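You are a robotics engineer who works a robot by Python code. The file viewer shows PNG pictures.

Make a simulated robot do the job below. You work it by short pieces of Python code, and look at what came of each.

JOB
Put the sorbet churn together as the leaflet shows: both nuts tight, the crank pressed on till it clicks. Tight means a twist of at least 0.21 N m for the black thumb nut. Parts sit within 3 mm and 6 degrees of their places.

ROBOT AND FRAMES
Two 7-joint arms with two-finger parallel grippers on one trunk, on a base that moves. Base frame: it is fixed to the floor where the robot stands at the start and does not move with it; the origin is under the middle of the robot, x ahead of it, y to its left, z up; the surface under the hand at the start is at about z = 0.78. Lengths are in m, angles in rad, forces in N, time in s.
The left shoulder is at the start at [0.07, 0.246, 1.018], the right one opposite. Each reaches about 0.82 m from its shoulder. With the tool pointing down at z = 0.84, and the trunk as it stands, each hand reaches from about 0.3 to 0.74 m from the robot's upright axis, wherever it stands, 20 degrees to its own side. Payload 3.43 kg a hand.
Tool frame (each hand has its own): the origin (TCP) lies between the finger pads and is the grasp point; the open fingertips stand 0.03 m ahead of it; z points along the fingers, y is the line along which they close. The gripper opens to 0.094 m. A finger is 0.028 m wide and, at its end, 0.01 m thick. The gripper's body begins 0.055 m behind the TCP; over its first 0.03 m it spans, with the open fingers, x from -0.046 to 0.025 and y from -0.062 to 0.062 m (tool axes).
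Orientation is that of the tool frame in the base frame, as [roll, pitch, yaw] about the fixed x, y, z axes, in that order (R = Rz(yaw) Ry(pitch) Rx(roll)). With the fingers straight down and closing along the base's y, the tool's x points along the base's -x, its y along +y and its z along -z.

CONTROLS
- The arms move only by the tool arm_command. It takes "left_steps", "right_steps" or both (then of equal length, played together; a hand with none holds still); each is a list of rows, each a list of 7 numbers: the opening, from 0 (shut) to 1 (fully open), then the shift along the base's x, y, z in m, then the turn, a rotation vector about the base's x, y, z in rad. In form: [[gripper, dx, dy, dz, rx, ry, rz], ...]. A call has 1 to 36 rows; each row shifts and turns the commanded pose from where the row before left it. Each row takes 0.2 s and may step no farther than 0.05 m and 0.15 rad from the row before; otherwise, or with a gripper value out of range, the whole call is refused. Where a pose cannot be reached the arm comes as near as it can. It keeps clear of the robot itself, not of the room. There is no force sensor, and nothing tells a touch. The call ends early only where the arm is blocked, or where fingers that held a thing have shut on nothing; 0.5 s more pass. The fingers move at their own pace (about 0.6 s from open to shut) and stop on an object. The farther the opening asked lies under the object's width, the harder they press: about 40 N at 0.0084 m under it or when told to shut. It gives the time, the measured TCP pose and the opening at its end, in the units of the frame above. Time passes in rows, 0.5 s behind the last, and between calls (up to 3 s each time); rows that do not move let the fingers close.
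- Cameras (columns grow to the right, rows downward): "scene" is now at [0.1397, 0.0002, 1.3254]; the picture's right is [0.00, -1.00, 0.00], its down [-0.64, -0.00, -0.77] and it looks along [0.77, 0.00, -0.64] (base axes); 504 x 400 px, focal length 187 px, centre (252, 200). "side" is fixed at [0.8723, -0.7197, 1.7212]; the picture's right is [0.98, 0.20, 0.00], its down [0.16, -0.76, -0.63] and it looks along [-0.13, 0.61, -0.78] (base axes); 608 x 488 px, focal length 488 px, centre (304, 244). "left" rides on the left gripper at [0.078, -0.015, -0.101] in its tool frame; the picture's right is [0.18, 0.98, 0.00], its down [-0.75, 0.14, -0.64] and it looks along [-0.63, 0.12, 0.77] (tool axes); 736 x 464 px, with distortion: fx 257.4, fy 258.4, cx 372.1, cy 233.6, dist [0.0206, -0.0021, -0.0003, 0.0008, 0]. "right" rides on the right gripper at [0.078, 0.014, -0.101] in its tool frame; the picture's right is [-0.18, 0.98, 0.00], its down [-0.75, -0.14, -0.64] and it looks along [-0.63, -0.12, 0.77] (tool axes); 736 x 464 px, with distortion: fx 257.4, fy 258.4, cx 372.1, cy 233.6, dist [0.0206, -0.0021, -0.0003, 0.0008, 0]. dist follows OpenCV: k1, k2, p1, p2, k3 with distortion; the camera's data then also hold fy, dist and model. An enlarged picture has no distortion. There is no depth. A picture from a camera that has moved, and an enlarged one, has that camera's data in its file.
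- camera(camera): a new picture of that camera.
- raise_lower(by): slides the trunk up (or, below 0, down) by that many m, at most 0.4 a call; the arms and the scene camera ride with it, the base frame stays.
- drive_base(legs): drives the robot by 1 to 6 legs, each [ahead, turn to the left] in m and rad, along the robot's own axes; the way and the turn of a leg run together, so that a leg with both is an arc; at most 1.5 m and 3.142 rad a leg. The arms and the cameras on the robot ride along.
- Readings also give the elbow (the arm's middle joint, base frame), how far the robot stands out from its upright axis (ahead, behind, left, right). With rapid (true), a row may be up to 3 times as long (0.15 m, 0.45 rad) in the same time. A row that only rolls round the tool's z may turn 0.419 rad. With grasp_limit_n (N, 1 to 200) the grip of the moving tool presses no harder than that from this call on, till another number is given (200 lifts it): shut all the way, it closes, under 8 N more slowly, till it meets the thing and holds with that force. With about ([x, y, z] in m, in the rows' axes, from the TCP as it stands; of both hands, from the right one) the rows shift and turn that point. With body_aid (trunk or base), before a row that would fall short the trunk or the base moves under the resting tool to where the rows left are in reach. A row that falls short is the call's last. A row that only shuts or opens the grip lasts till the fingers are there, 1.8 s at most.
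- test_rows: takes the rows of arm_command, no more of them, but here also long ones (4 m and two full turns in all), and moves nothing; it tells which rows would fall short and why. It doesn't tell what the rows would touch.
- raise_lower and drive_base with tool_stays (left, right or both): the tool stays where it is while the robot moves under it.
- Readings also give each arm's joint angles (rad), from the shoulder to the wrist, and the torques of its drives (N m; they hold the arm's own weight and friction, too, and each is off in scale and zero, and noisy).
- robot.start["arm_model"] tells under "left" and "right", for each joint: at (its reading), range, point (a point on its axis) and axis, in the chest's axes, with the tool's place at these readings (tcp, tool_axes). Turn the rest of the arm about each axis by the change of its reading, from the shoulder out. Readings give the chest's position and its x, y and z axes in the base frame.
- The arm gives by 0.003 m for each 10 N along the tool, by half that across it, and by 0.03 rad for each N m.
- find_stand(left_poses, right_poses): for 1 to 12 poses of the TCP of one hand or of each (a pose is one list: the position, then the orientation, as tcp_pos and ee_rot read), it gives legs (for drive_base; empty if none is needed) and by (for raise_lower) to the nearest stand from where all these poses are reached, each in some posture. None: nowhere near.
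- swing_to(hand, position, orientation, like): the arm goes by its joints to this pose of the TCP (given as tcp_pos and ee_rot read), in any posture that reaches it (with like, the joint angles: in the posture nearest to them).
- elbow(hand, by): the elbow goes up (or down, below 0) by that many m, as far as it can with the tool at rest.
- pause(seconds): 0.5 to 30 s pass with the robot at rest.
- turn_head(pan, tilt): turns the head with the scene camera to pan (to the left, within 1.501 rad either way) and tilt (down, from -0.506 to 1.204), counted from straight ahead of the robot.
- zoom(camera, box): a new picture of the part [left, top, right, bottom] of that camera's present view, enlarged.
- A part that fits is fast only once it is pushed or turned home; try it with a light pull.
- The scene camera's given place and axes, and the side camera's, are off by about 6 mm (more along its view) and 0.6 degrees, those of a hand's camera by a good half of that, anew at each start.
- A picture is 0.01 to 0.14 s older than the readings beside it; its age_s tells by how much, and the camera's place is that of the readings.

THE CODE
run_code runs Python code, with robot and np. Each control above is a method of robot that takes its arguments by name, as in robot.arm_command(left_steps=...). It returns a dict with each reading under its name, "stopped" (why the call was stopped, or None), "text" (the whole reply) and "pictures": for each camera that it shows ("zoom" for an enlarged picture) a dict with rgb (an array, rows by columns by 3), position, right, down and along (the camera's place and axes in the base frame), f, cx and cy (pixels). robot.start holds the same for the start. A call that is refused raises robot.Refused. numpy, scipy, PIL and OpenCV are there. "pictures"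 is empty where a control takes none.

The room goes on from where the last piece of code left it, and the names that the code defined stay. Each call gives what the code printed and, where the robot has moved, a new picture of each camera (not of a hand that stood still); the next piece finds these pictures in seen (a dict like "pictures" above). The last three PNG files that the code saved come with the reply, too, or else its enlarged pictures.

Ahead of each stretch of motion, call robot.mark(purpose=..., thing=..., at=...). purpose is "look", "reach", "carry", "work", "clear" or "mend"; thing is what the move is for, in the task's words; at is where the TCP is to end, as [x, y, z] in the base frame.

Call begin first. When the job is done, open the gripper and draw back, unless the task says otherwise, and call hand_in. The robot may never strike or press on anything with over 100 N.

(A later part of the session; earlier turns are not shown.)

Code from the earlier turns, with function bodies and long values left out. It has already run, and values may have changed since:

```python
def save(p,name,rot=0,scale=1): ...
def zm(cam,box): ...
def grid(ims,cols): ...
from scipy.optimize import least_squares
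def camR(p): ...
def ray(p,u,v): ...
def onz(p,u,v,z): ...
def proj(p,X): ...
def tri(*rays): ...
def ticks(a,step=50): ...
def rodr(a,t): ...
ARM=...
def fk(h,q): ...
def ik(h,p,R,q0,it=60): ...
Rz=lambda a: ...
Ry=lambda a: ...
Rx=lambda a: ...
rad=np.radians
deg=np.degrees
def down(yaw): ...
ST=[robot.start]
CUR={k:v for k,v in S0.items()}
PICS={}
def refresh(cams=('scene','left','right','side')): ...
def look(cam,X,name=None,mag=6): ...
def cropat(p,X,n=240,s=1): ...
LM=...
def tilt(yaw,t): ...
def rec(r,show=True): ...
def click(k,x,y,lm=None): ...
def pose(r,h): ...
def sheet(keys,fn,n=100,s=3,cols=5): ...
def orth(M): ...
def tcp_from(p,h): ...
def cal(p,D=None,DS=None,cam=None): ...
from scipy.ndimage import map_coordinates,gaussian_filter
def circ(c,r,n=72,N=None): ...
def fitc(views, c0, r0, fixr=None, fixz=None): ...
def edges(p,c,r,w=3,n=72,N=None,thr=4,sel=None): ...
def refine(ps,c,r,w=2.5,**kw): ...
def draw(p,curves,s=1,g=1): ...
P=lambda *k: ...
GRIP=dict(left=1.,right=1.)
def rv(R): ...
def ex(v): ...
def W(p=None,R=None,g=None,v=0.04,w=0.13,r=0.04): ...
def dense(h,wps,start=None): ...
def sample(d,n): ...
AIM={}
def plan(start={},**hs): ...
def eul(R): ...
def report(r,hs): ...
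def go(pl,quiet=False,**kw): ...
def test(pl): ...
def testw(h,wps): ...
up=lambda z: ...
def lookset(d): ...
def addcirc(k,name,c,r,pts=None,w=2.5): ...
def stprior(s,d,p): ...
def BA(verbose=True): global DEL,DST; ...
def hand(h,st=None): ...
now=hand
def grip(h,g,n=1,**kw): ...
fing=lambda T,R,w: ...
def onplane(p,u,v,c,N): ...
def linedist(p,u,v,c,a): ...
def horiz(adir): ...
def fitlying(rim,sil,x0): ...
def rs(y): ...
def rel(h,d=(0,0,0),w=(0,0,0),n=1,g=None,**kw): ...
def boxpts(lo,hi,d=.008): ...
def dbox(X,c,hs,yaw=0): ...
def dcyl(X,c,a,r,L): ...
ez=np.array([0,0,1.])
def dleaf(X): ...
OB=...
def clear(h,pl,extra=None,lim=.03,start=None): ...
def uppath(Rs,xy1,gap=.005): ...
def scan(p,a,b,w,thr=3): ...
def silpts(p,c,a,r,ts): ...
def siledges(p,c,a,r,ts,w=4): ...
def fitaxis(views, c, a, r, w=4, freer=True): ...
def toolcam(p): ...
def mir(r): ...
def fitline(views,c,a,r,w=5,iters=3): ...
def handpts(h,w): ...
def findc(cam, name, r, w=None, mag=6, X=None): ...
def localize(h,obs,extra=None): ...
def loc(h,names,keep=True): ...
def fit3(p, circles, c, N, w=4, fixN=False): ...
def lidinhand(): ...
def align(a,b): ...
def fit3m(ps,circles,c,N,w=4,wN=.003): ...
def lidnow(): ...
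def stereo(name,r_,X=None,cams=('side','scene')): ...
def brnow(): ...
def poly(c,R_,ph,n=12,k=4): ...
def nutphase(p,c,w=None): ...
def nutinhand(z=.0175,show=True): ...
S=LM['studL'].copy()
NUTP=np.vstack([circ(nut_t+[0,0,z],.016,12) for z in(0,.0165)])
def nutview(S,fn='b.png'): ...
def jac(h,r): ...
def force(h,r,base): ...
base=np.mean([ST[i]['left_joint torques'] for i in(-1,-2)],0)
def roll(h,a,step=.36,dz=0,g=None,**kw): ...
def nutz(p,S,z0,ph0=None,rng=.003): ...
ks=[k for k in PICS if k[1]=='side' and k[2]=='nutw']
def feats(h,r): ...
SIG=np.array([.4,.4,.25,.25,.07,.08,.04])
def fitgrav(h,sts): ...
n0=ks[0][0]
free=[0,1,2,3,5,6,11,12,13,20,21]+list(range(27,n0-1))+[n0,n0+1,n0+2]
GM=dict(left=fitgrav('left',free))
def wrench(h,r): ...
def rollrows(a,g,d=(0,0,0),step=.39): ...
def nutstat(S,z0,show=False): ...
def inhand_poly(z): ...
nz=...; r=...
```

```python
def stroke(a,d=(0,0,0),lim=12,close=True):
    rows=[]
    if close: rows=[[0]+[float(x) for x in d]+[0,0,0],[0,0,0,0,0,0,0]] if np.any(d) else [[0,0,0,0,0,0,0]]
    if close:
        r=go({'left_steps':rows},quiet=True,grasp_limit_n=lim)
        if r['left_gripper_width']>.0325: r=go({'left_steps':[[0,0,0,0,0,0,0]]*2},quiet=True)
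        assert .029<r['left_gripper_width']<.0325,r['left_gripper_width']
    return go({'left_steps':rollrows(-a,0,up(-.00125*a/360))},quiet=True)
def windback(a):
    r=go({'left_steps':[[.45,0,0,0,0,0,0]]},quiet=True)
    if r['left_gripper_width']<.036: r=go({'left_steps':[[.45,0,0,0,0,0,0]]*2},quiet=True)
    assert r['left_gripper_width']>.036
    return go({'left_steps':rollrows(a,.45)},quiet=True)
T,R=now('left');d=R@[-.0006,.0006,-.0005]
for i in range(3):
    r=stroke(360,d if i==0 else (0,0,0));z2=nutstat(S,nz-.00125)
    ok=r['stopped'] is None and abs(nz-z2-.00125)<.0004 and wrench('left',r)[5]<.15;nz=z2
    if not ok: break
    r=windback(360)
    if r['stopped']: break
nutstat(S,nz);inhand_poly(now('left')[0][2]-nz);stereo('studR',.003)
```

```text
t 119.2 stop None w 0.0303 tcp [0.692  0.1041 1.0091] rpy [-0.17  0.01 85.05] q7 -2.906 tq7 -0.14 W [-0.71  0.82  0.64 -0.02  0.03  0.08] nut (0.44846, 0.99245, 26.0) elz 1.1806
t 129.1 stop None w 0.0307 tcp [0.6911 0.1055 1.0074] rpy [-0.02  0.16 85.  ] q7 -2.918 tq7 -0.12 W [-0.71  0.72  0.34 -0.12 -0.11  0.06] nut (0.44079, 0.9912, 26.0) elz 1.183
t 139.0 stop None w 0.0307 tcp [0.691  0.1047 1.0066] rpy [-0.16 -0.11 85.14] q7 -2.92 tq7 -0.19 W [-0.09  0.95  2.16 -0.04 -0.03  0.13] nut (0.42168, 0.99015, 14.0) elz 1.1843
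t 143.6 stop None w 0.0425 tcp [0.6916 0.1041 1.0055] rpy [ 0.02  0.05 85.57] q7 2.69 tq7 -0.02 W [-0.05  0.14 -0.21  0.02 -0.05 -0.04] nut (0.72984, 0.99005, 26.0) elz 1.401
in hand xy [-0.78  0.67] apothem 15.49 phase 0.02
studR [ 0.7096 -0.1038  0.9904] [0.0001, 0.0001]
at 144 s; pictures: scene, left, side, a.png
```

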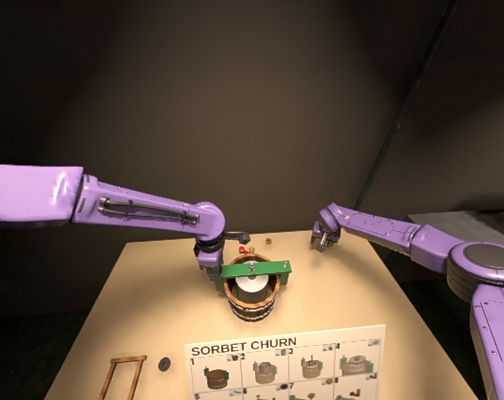

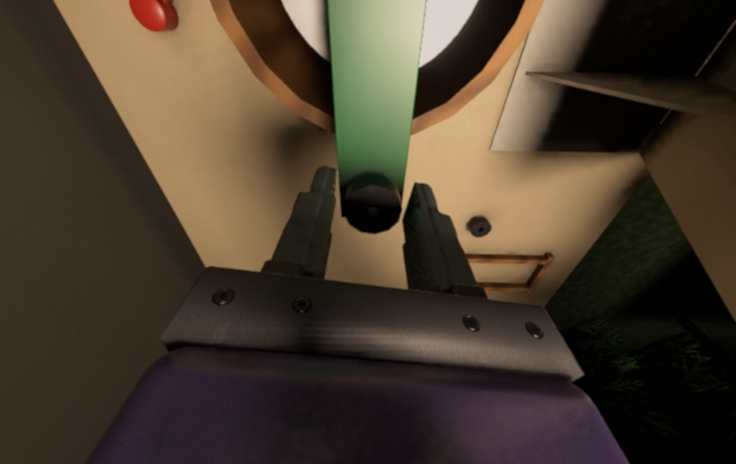

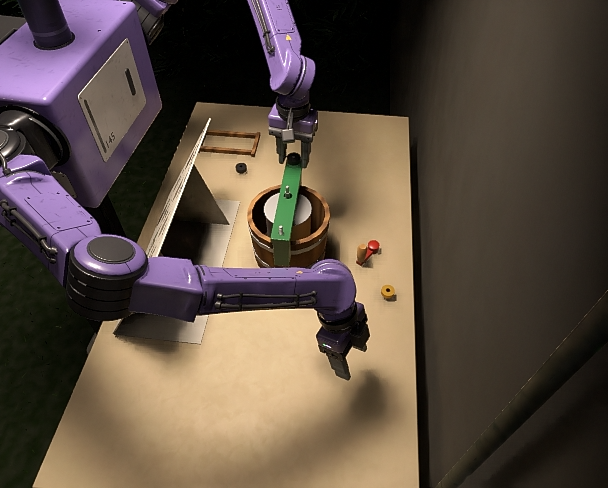

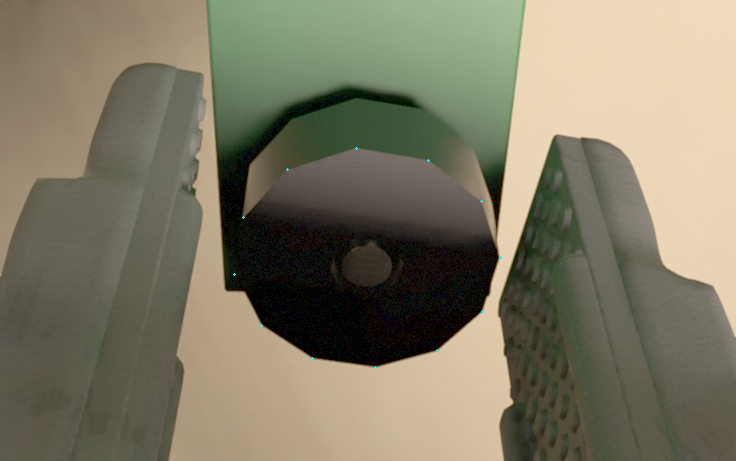

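```python
T,R=now('left');d=R@[-.0006,.0006,-.0015]
r=go({'left_steps':[[.45]+[float(x) for x in d]+[0,0,0]]+[[0,0,0,0,0,0,0]]},quiet=True,grasp_limit_n=12);print(r['left_gripper_width'])
turned=0
for i in range(2):
    r=stroke(180,close=r['left_gripper_width']>.0325);turned+=180;nz=nutstat(S,nz-.0006);_,ph=inhand_poly(now('left')[0][2]-nz)
    if r['stopped'] or wrench('left',r)[5]>.17 or abs(ph)>2: break
print(turned)
```

```text
0.0306
t 147.3 stop None w 0.0311 tcp [0.6898 0.1052 1.0073] rpy [ -0.18   0.11 -94.55] q7 0.01 tq7 -0.35 W [-0.7  -0.38  0.67  0.02 -0.13  0.29] nut (0.42729, 0.99055, 10.0) elz 1.2809
in hand xy [-0.66 -0.07] apothem 16.58 phase -1.81
180
at 147 s; pictures: scene, left, side, a.png
```

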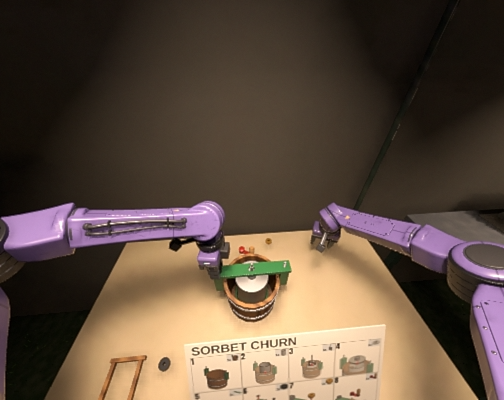

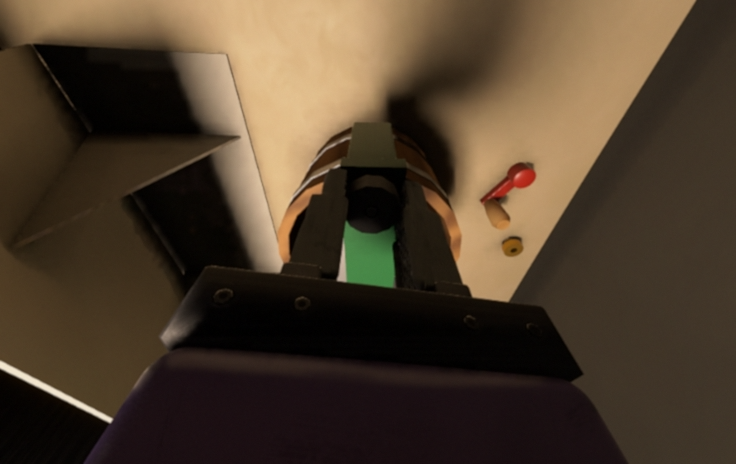

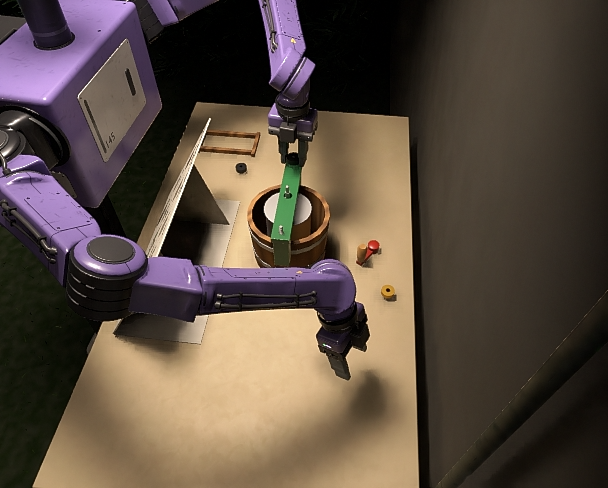

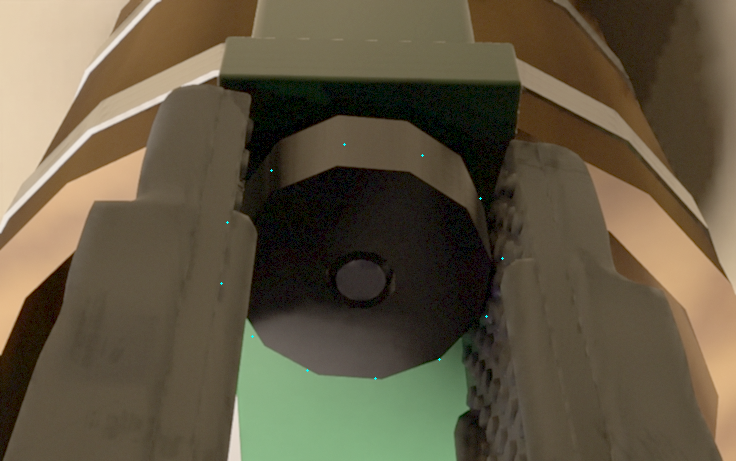

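```python
def findc2(cam,name,r,X,w): return findc(cam,name,r,w=w,X=X)
ps=cal(look('side',LM['dtop']-up(.02),'br',mag=6));pc=cal(look('scene',LM['dtop']-up(.02),'br',mag=6))
save(grid([draw(p,[circ(LM[n_],.003,8) for n_ in('studL','studR','dtop')],g=.6) for p in(ps,pc)],2),'a.png',scale=1.7)
T,R=now('left');pa=look('left',T+R@[.01,0,.03],'nuth',mag=6);save(draw(pa,[],g=.4),'b.png')
print([robot.camera(camera='side').get('left_joint torques')])
```

```text
[None]
at 147 s; pictures: b.png
```

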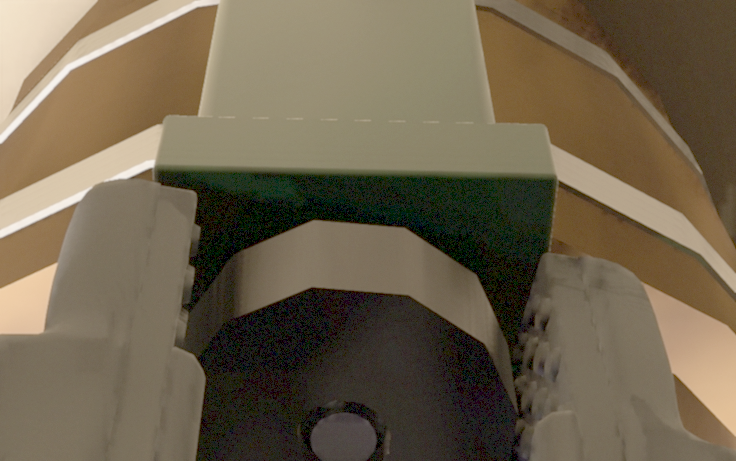

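View /workdir/runs/start0/a.png

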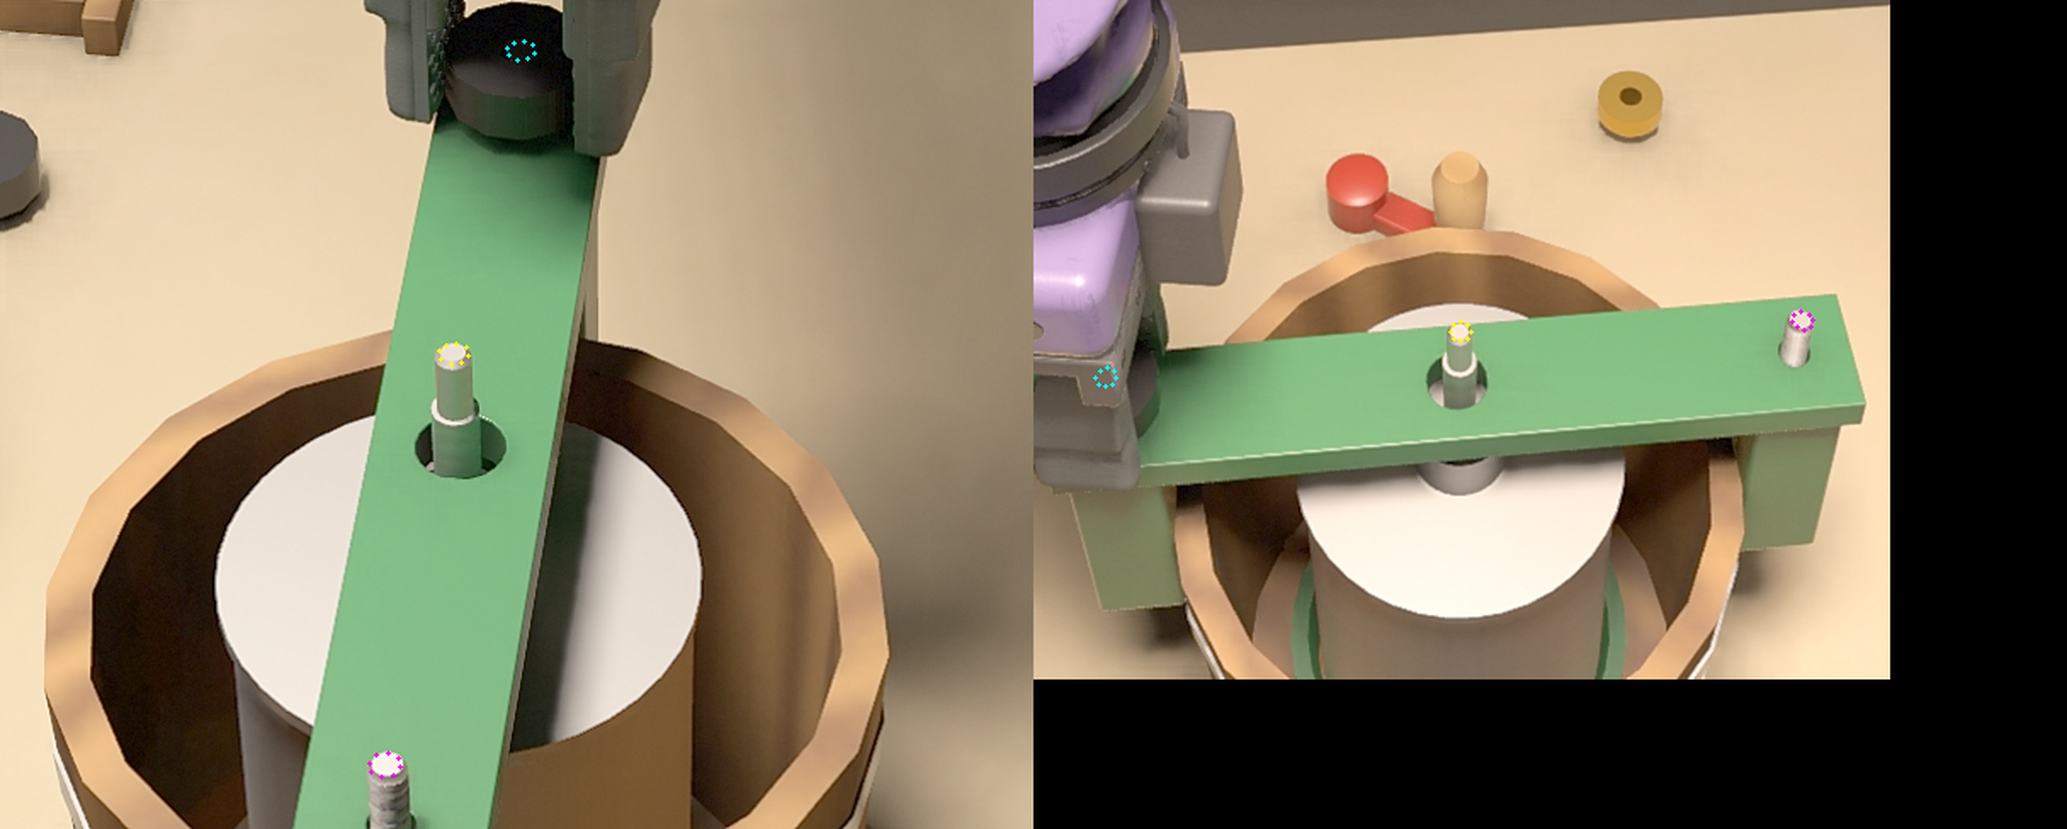

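```python
robot.mark(purpose='work',thing='black thumb nut',at=list(now('left')[0]))
r=go({'left_steps':[[0,0,0,0,0,0,0]]+[[0,0,0,0,0,0,float(rad(-5))]]*4},quiet=True,grasp_limit_n=17)
nutstat(S,.99)
tq=[r['left_joint torques'][6]]+[robot.pause(seconds=.5)['left_joint torques'][6] for _ in range(2)];print(tq)
print('free tq7',np.mean([ST[i]['left_joint torques'][6] for i in free]),np.std([ST[i]['left_joint torques'][6] for i in free]))
refresh();ST[-1]['cur']=dict(CUR)
stereo('studR',.003)
T,R=now('left');pa=look('left',T+R@[.01,0,.03],'nuth',mag=6);save(draw(pa,[],g=.4),'b.png')
```

```text
t 148.6 stop None w 0.0311 tcp [0.6912 0.1049 1.007 ] rpy [   0.03    0.12 -114.42] q7 -0.307 tq7 -0.18 W [ 2.74 -0.76  0.41 -0.02  0.21  0.13] nut (0.19545, 0.9906, 10.0) elz 1.2674
[-0.18, -0.15, -0.04]
free tq7 -0.056363636363636366 0.03141300462394726
studR [ 0.7098 -0.1033  0.9904] [0.0001, 0.0001]
at 150 s; pictures: scene, left, side, b.png
```

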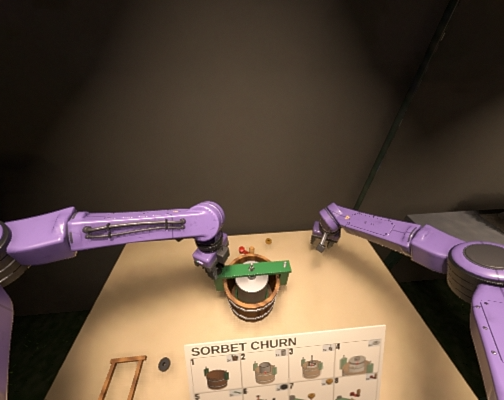

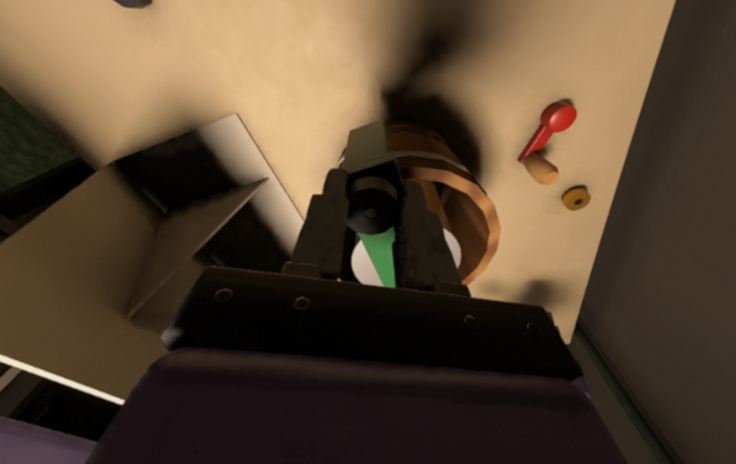

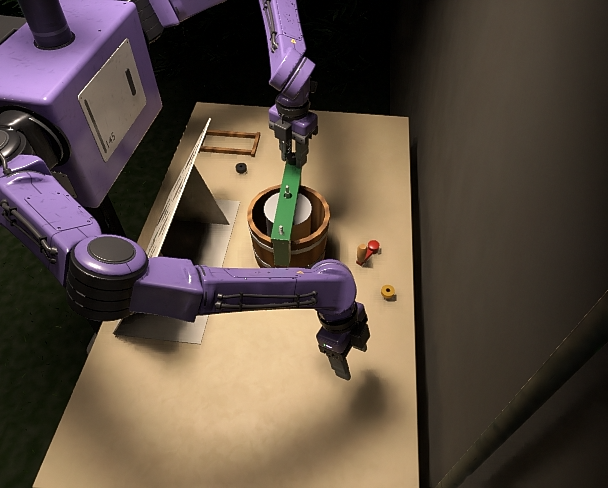

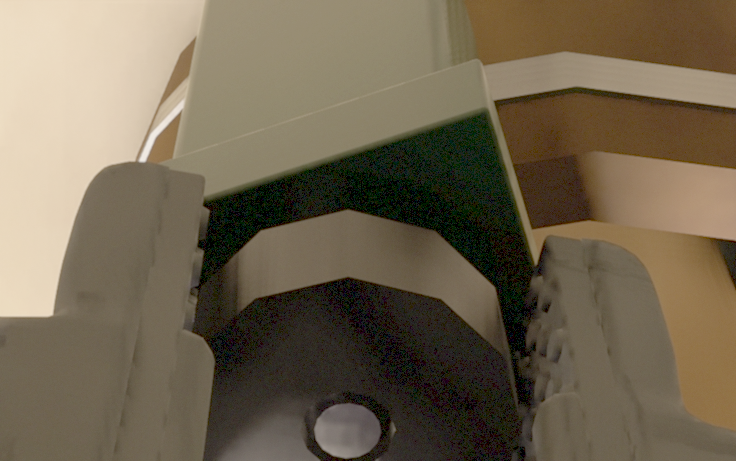

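```python
r=go({'left_steps':[[0,0,0,0,0,0,0]]*2},quiet=True,grasp_limit_n=28);nutstat(S,.99)
if r['left_gripper_width']>.0308:
    r=go({'left_steps':[[.38,0,0,0,0,0,0],[0,0,0,0,0,0,0]]},quiet=True);nutstat(S,.99)
def snug(S,target=.4,step=1.5,nmax=12):
    for i in range(nmax):
        r=go({'left_steps':[[0,0,0,0,0,0,float(rad(-step))]]},quiet=True);nutstat(S,.99)
        if -(r['left_joint torques'][6]+.056)>target or r['stopped']: break
    return r
if r['left_gripper_width']<.0308: r=snug(S,.38,1.0,8)
stereo('studR',.003)
```

```text
t 150.1 stop None w 0.0302 tcp [0.6907 0.1049 1.0075] rpy [   0.12    0.17 -114.73] q7 -0.309 tq7 -0.15 W [ 3.1   0.1   0.42 -0.14 -0.3   0.09] nut (0.16821, 0.9906, 12.0) elz 1.271
t 150.6 stop None w 0.0305 tcp [0.6911 0.1048 1.0077] rpy [  -0.04    0.08 -115.41] q7 -0.325 tq7 -0.27 W [ 1.12  0.88  0.87 -0.24 -0.37  0.22] nut (0.17404, 0.9906, 10.0) elz 1.2718
t 151.2 stop None w 0.0305 tcp [0.6912 0.1054 1.0075] rpy [  -0.09    0.21 -116.09] q7 -0.335 tq7 -0.31 W [2.46 1.57 2.66 0.2  0.44 0.25] nut (0.15961, 0.9907, 14.0) elz 1.2718
t 151.6 stop None w 0.0305 tcp [0.6909 0.1052 1.0069] rpy [  -0.06    0.31 -117.  ] q7 -0.349 tq7 -0.53 W [ 2.73 -0.    1.53  0.14  0.24  0.48] nut (0.15046, 0.9907, 14.0) elz 1.2718
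studR [ 0.7098 -0.1034  0.9904] [0.0, 0.0]
at 152 s; pictures: scene, side, 800_zoom.png, 801_zoom.png, 802_zoom.png
```

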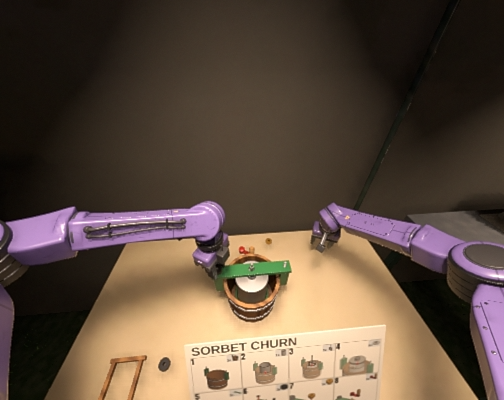

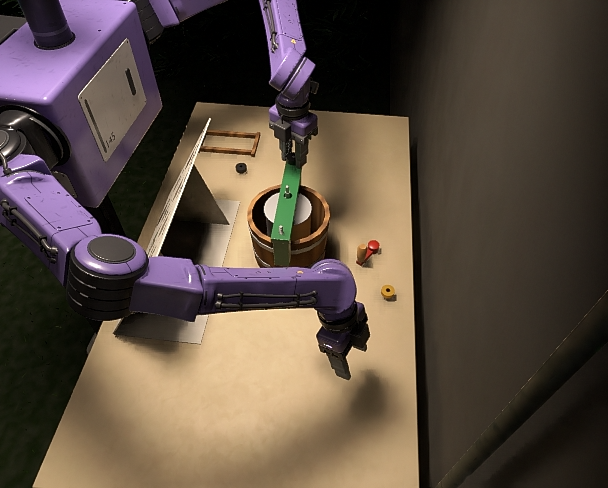

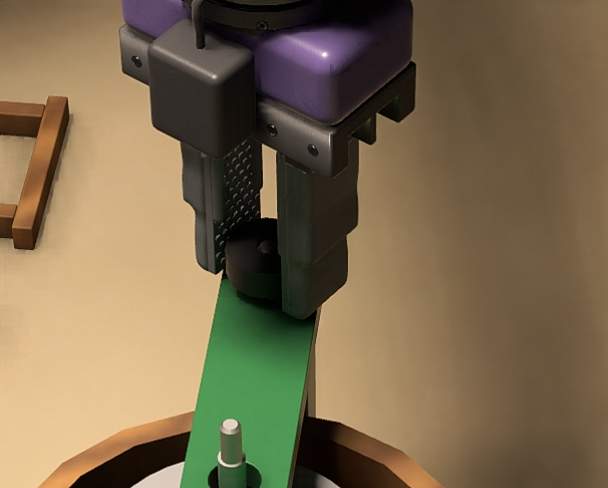

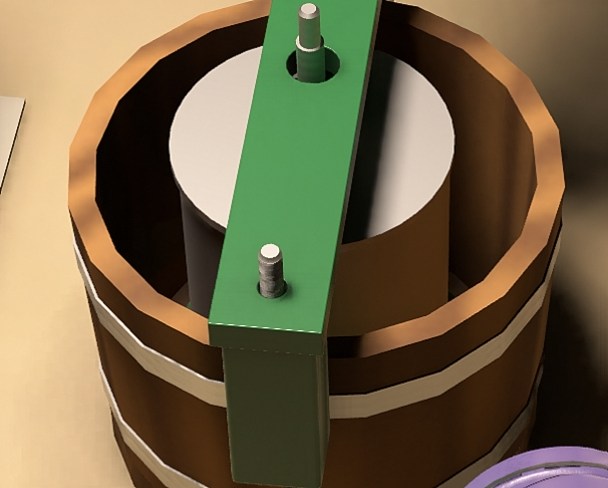

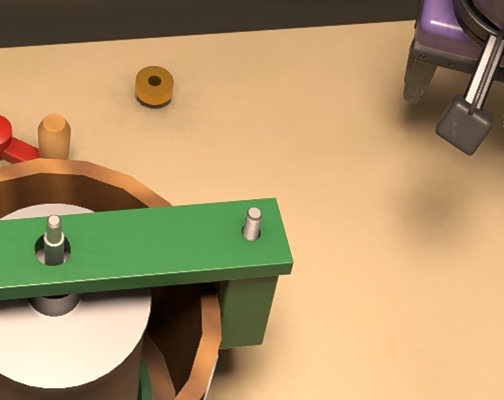

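```python
LM['studR']=stereo('studR',.003)[0];LM['dtop']=stereo('dtop',.0026)[0]
OB['nutL']=lambda X:dcyl(X,np.r_[LM['studL'][:2],.972],ez,.016,.018)
Rn=down(-19);Tn=np.r_[LM['nut1'][:2],.814];S=LM['studR'].copy()
T,R=now('left');GRIP['left']=.5
w=[W(T+up(.05),r=.02),W([.60,.25,1.02],down(-60),r=.06),W(Tn+up(.1),Rn,r=.03),W(Tn+up(.035))]
pl=plan(left=w);test(pl);clear('left',pl)
for y in(45,55,65):
    print(y,end=' ');testw('left',w+[W(Tn),W(Tn+up(.04)),W([.64,.22,1.06],down(15)),W(S+up(.07),down(y)),W(S+up(.02)),W(R=down(y-120)),W(R=down(y-240)),W(R=down(y-360))])
GRIP['left']=0
```

```text
studR [ 0.7098 -0.1034  0.9904] [0.0, 0.0]
dtop [ 0.7003 -0.0007  1.0001] [0.0, 0.0]
18 rows: left hand would fall short: row 13, 14, 15, 16 (row 13: joint 4 at its end (1 is at the shoulder); short by 0.018 m and 0.087 rad; another posture of the arm reaches the last pose; with body_aid the robot looks for a place from which the rows are in reach)
clear: {('fing', 'posts'): (0.0174, 0), ('fing', 'bridge'): (0.0124, 0), ('fing', 'nutL'): (0.0054, 0), ('fing', 'nut1'): (0.0233, 17)}
45 left hand would fall short: row 3, 4, 6, 7, 12 (row 3: joint 4 at its end (1 is at the shoulder); short by 0.085 m and 0.419 rad; another posture of the arm reaches the last pose; with body_aid the robot looks for a place from which the rows are in reach)
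55 left hand would fall short: row 3, 4, 6, 7 (row 3: joint 4 at its end (1 is at the shoulder); short by 0.085 m and 0.419 rad; another posture of the arm reaches the last pose; with body_aid the robot looks for a place from which the rows are in reach)
65 left hand would fall short: row 3, 4, 6, 7 (row 3: joint 4 at its end (1 is at the shoulder); short by 0.085 m and 0.419 rad; another posture of the arm reaches the last pose; with body_aid the robot looks for a place from which the rows are in reach)
at 152 s; pictures: scene, side, 805_zoom.png, 806_zoom.png, 807_zoom.png
```

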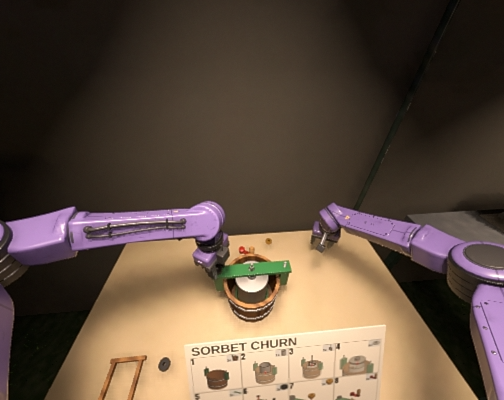

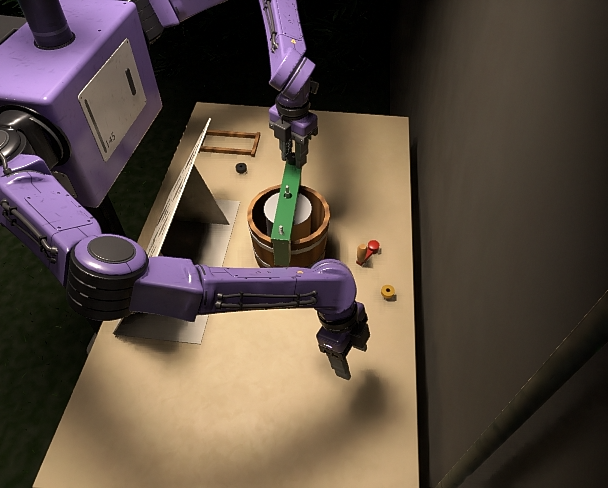

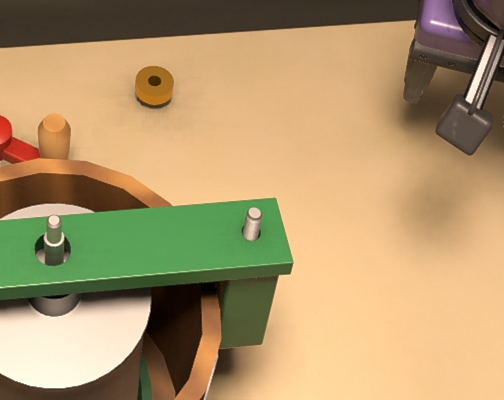

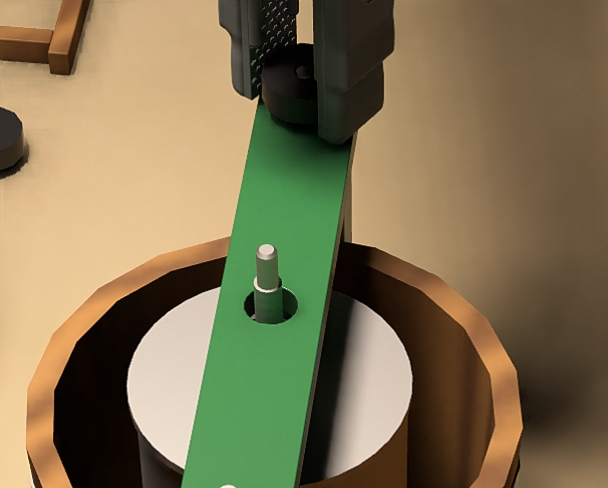

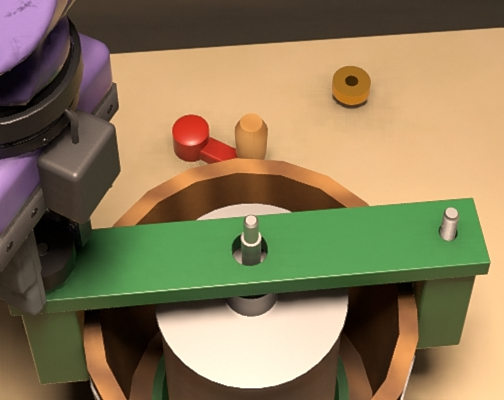

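```python
ux=-Rn[:,0];GRIP['left']=.5
w=[W(T+up(.05),r=.02),W([.635,.225,1.01],down(-60),r=.06),W(Tn+ux*.085+up(.075),Rn,r=.03),W(Tn+ux*.035+up(.03))]
pl=plan(left=w);t=robot.test_rows(**pl)['text'];print(t);clear('left',pl)
testw('left',w+[W(Tn),W(Tn+ux*.04+up(.04)),W([.645,.22,1.06],down(15)),W(S+up(.07),down(62)),W(S+up(.02))])
if 'every row' in t:
    robot.mark(purpose='clear',thing='black thumb nut',at=list(T+up(.05)))
    r=go({'left_steps':[[.5,0,0,0,0,0,0]]},quiet=True,grasp_limit_n=200);print(r['left_gripper_width'])
    if r['left_gripper_width']>.04:
        robot.mark(purpose='reach',thing='black thumb nut',at=list(Tn))
        r=go(pl);loc('left',['nut1'])
        Y,ims=stereo('studL',.003);LM['studL']=Y
        ps=cal(look('side',Y,'nutw'));pc=cal(look('scene',Y,'nutw'));print(nutz(ps,Y,.99),nutz(pc,Y,.99))
        save(grid([cropat(dict(p,rgb=draw(p,[],g=.5)),Y,200,3)[0] for p in(ps,pc)],2),'a.png')
```

```text
every row is in reach
clear: {('fing', 'posts'): (0.0174, 0), ('fing', 'bridge'): (0.0124, 0), ('fing', 'nutL'): (0.0054, 0), ('fing', 'nut1'): (0.023, 17)}
every row is in reach
0.0474
stopped: None t 156.4 chest z 1.2034
left tcp [0.5406 0.2427 0.8433] rpy [  0.04  -0.07 -19.9 ] read [0.5399, 0.2431, 0.8433] w 0.0474
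   err mm [ 0.42  0.36 -0.75] deg [ 0.02 -0.08 -0.9 ]
   q [1.813, 1.206, 0.654, 2.403, -1.719, -1.244, 1.292] tq [7.09, -1.86, 4.68, 2.77, -0.06, 0.03, -0.03] el [0.4349, 0.5098, 1.2089]
nut1 [0.67 0.58 0.  ] 4.26 0.041
localized left [0.54   0.2422 0.8431] [  0.03  -0.06 -19.9 ] shift [-0.53 -0.5  -0.17] res [-0.4 -0.3]
studL [0.6915 0.1039 0.9904] [0.0002, 0.0002]
(0.34834, 0.99, 0.0) (0.33968, 0.9902, 0.0)
at 156 s; pictures: scene, left, side, a.png
```

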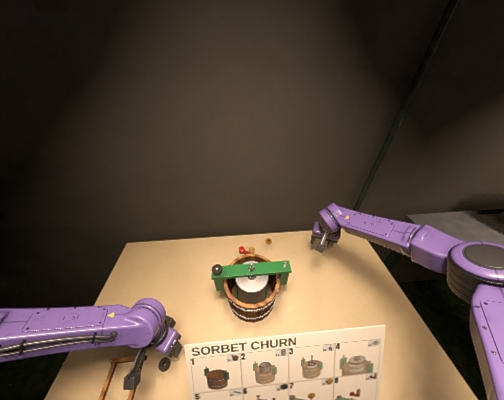

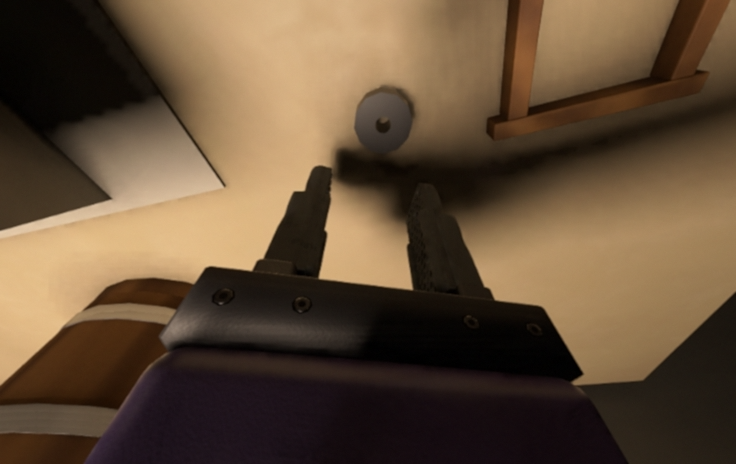

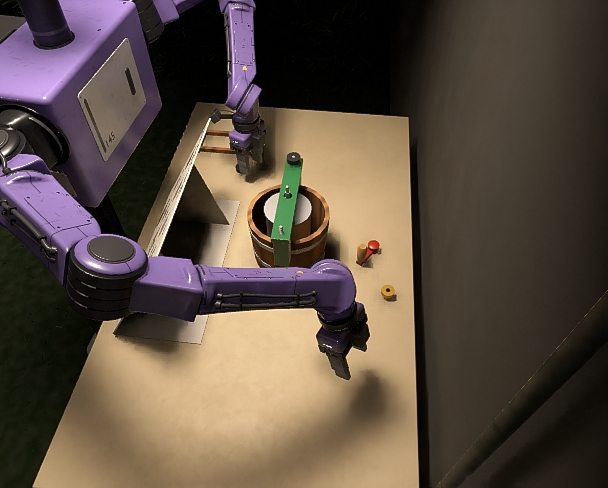

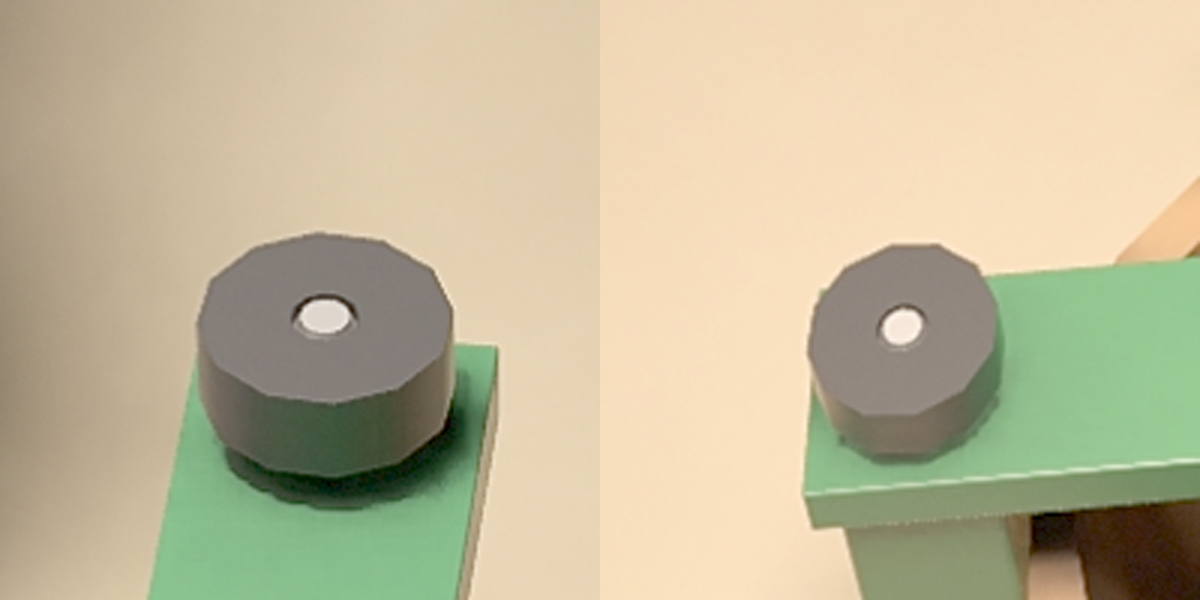

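```python
robot.mark(purpose='reach',thing='black thumb nut',at=list(Tn))
r=go(plan(left=[W(Tn,Rn,v=.02)]));loc('left',['nut1']);T,R=now('left');print(R.T@(LM['nut1']-T))
if np.linalg.norm(T-Tn)<.0025 and not r['stopped']:
    r=grip('left',0); zt=T[2]-LM['nut1'][2]; xy,ph=inhand_poly(zt); nut_t=np.r_[xy,zt]
    OB.pop('nut1');T,R=now('left');R2=down(62);T2=S+up(.008+.018)-R2@nut_t
    pl=plan(left=[W(T+ux*.04+up(.04),r=.02),W([.645,.225,1.06],down(15),r=.07),W(T2+up(.035),R2,r=.02),W(T2,v=.014)]);clear('left',pl,extra=NUTP);test(pl)
```

```text
stopped: None t 157.7 chest z 1.2018
left tcp [0.5061 0.2545 0.8142] rpy [  0.08  -0.07 -18.86] read [0.5054, 0.255, 0.8145] w 0.0474
   err mm [-0.97  0.81  0.21] deg [ 0.05 -0.09  0.14]
   q [1.723, 1.286, 0.597, 2.431, -1.906, -1.213, 1.325] tq [6.57, -1.57, 3.97, 3.89, 0.05, -0.09, -0.09] el [0.4133, 0.5171, 1.19]
nut1 [-0.45 -0.03  0.  ] 4.2 0.0
localized left [0.5063 0.2546 0.8144] [  0.08  -0.07 -18.86] shift [0.26 0.04 0.17] res [0.1 0.2]
[-0.0009 -0.0006  0.0177]
stopped: None t 158.2 chest z 1.2018
left tcp [0.5064 0.2545 0.8139] rpy [  0.08  -0.06 -18.86] read [0.5057, 0.255, 0.8142] w 0.0302
   err mm [-0.67  0.81 -0.1 ] deg [ 0.06 -0.09  0.14]
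   q [1.723, 1.285, 0.597, 2.429, -1.906, -1.213, 1.325] tq [5.89, -1.79, 4.12, 3.65, 0.02, 0.0, -0.03] el [0.4133, 0.5171, 1.19]
in hand xy [-0.8   0.11] apothem 15.39 phase 0.18
clear: {('fing', 'table'): (0.0087, 0), ('held', 'table'): (0.0042, 0), ('fing', 'posts'): (0.0141, 18), ('held', 'posts'): (0.0152, 18), ('held', 'bridge'): (0.0286, 18)}
19 rows: every row is in reach
at 158 s; pictures: scene, left, side, a.png
```

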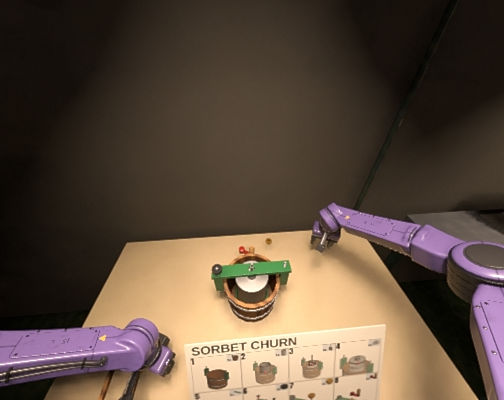

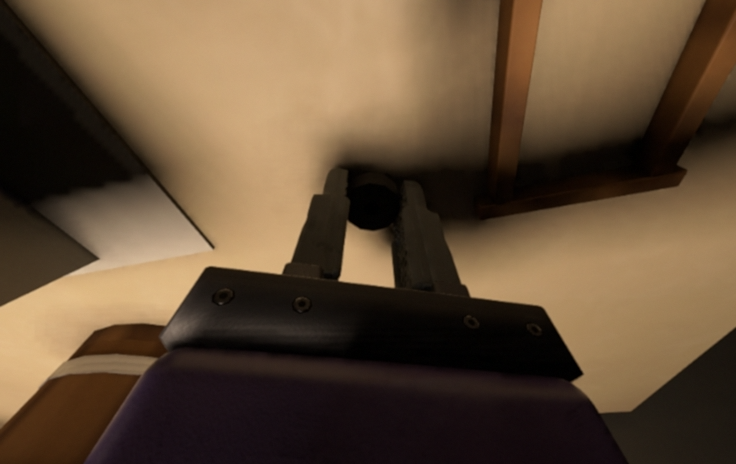

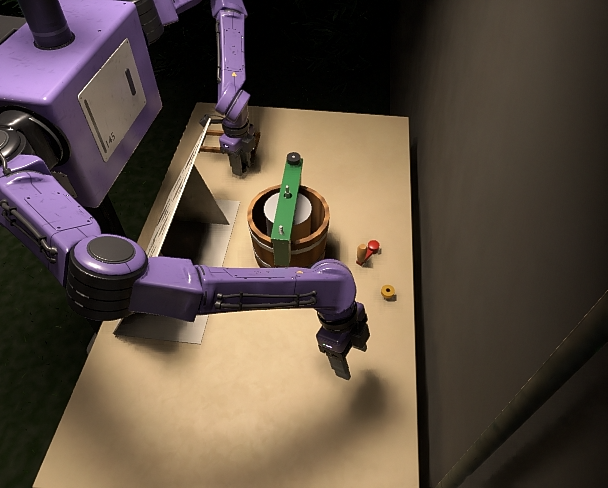

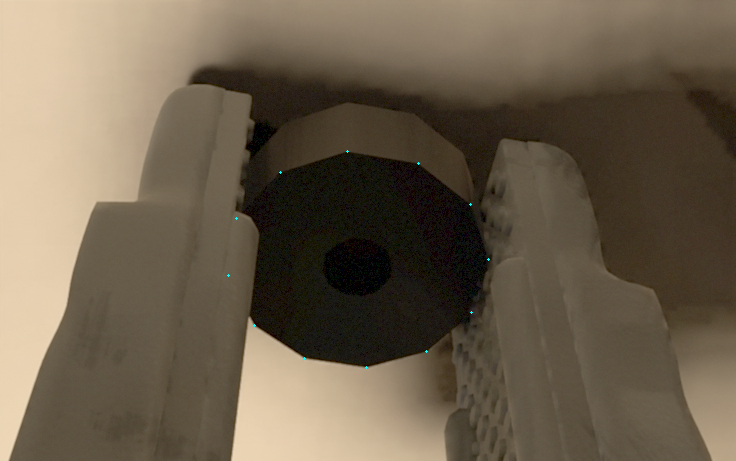

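```python
robot.mark(purpose='carry',thing='black thumb nut',at=list(T2-up(.02)))
r=go(pl);print([l for l in r['text'].split('\n') if 'allow' in l],wrench('left',r))
inhand_poly(zt)
T,R=now('left');c=T+R@nut_t;print(c,S)
ps=cal(look('side',c,'nutw'));pc=cal(look('scene',c,'nutw'));pa=cal(look('left',S,'nutw',mag=4))
yaw=rad(eul(R)[2])
save(grid([cropat(dict(p,rgb=draw(p,[circ(c,.0042,8),poly(c,.016,yaw+np.pi/12,k=1),circ(S,.003,8)],g=.5)),c,180,4)[0] for p in(ps,pc)]+[draw(pa,[circ(S,.003,8),circ(S-up(.018),.004,12)],g=.6)],2),'b.png')
```

```text
stopped: None t 162.5 chest z 1.2016
left tcp [ 0.7101 -0.1058  1.0323] rpy [-0.19 -0.19 62.01] read [0.71, -0.1058, 1.0313] w 0.0302
   err mm [ 0.59 -1.65 -1.84] deg [ 0.08 -0.26  0.01]
   q [2.1, -0.143, 1.018, 1.323, -0.457, -1.401, 2.655] tq [14.06, 2.49, 4.79, -5.35, -0.12, -0.02, -0.1] el [0.5643, 0.1792, 1.3308]
["left joints allow a turn about the tool's z of: [6.283, -0.524]"] [-1.61  1.96  1.37 -0.28 -0.23  0.05]
in hand xy [-0.92  0.06] apothem 15.39 phase -0.02
[ 0.7105 -0.105   1.0146] [ 0.7098 -0.1034  0.9904]
at 162 s; pictures: scene, left, side, a.png, b.png
```

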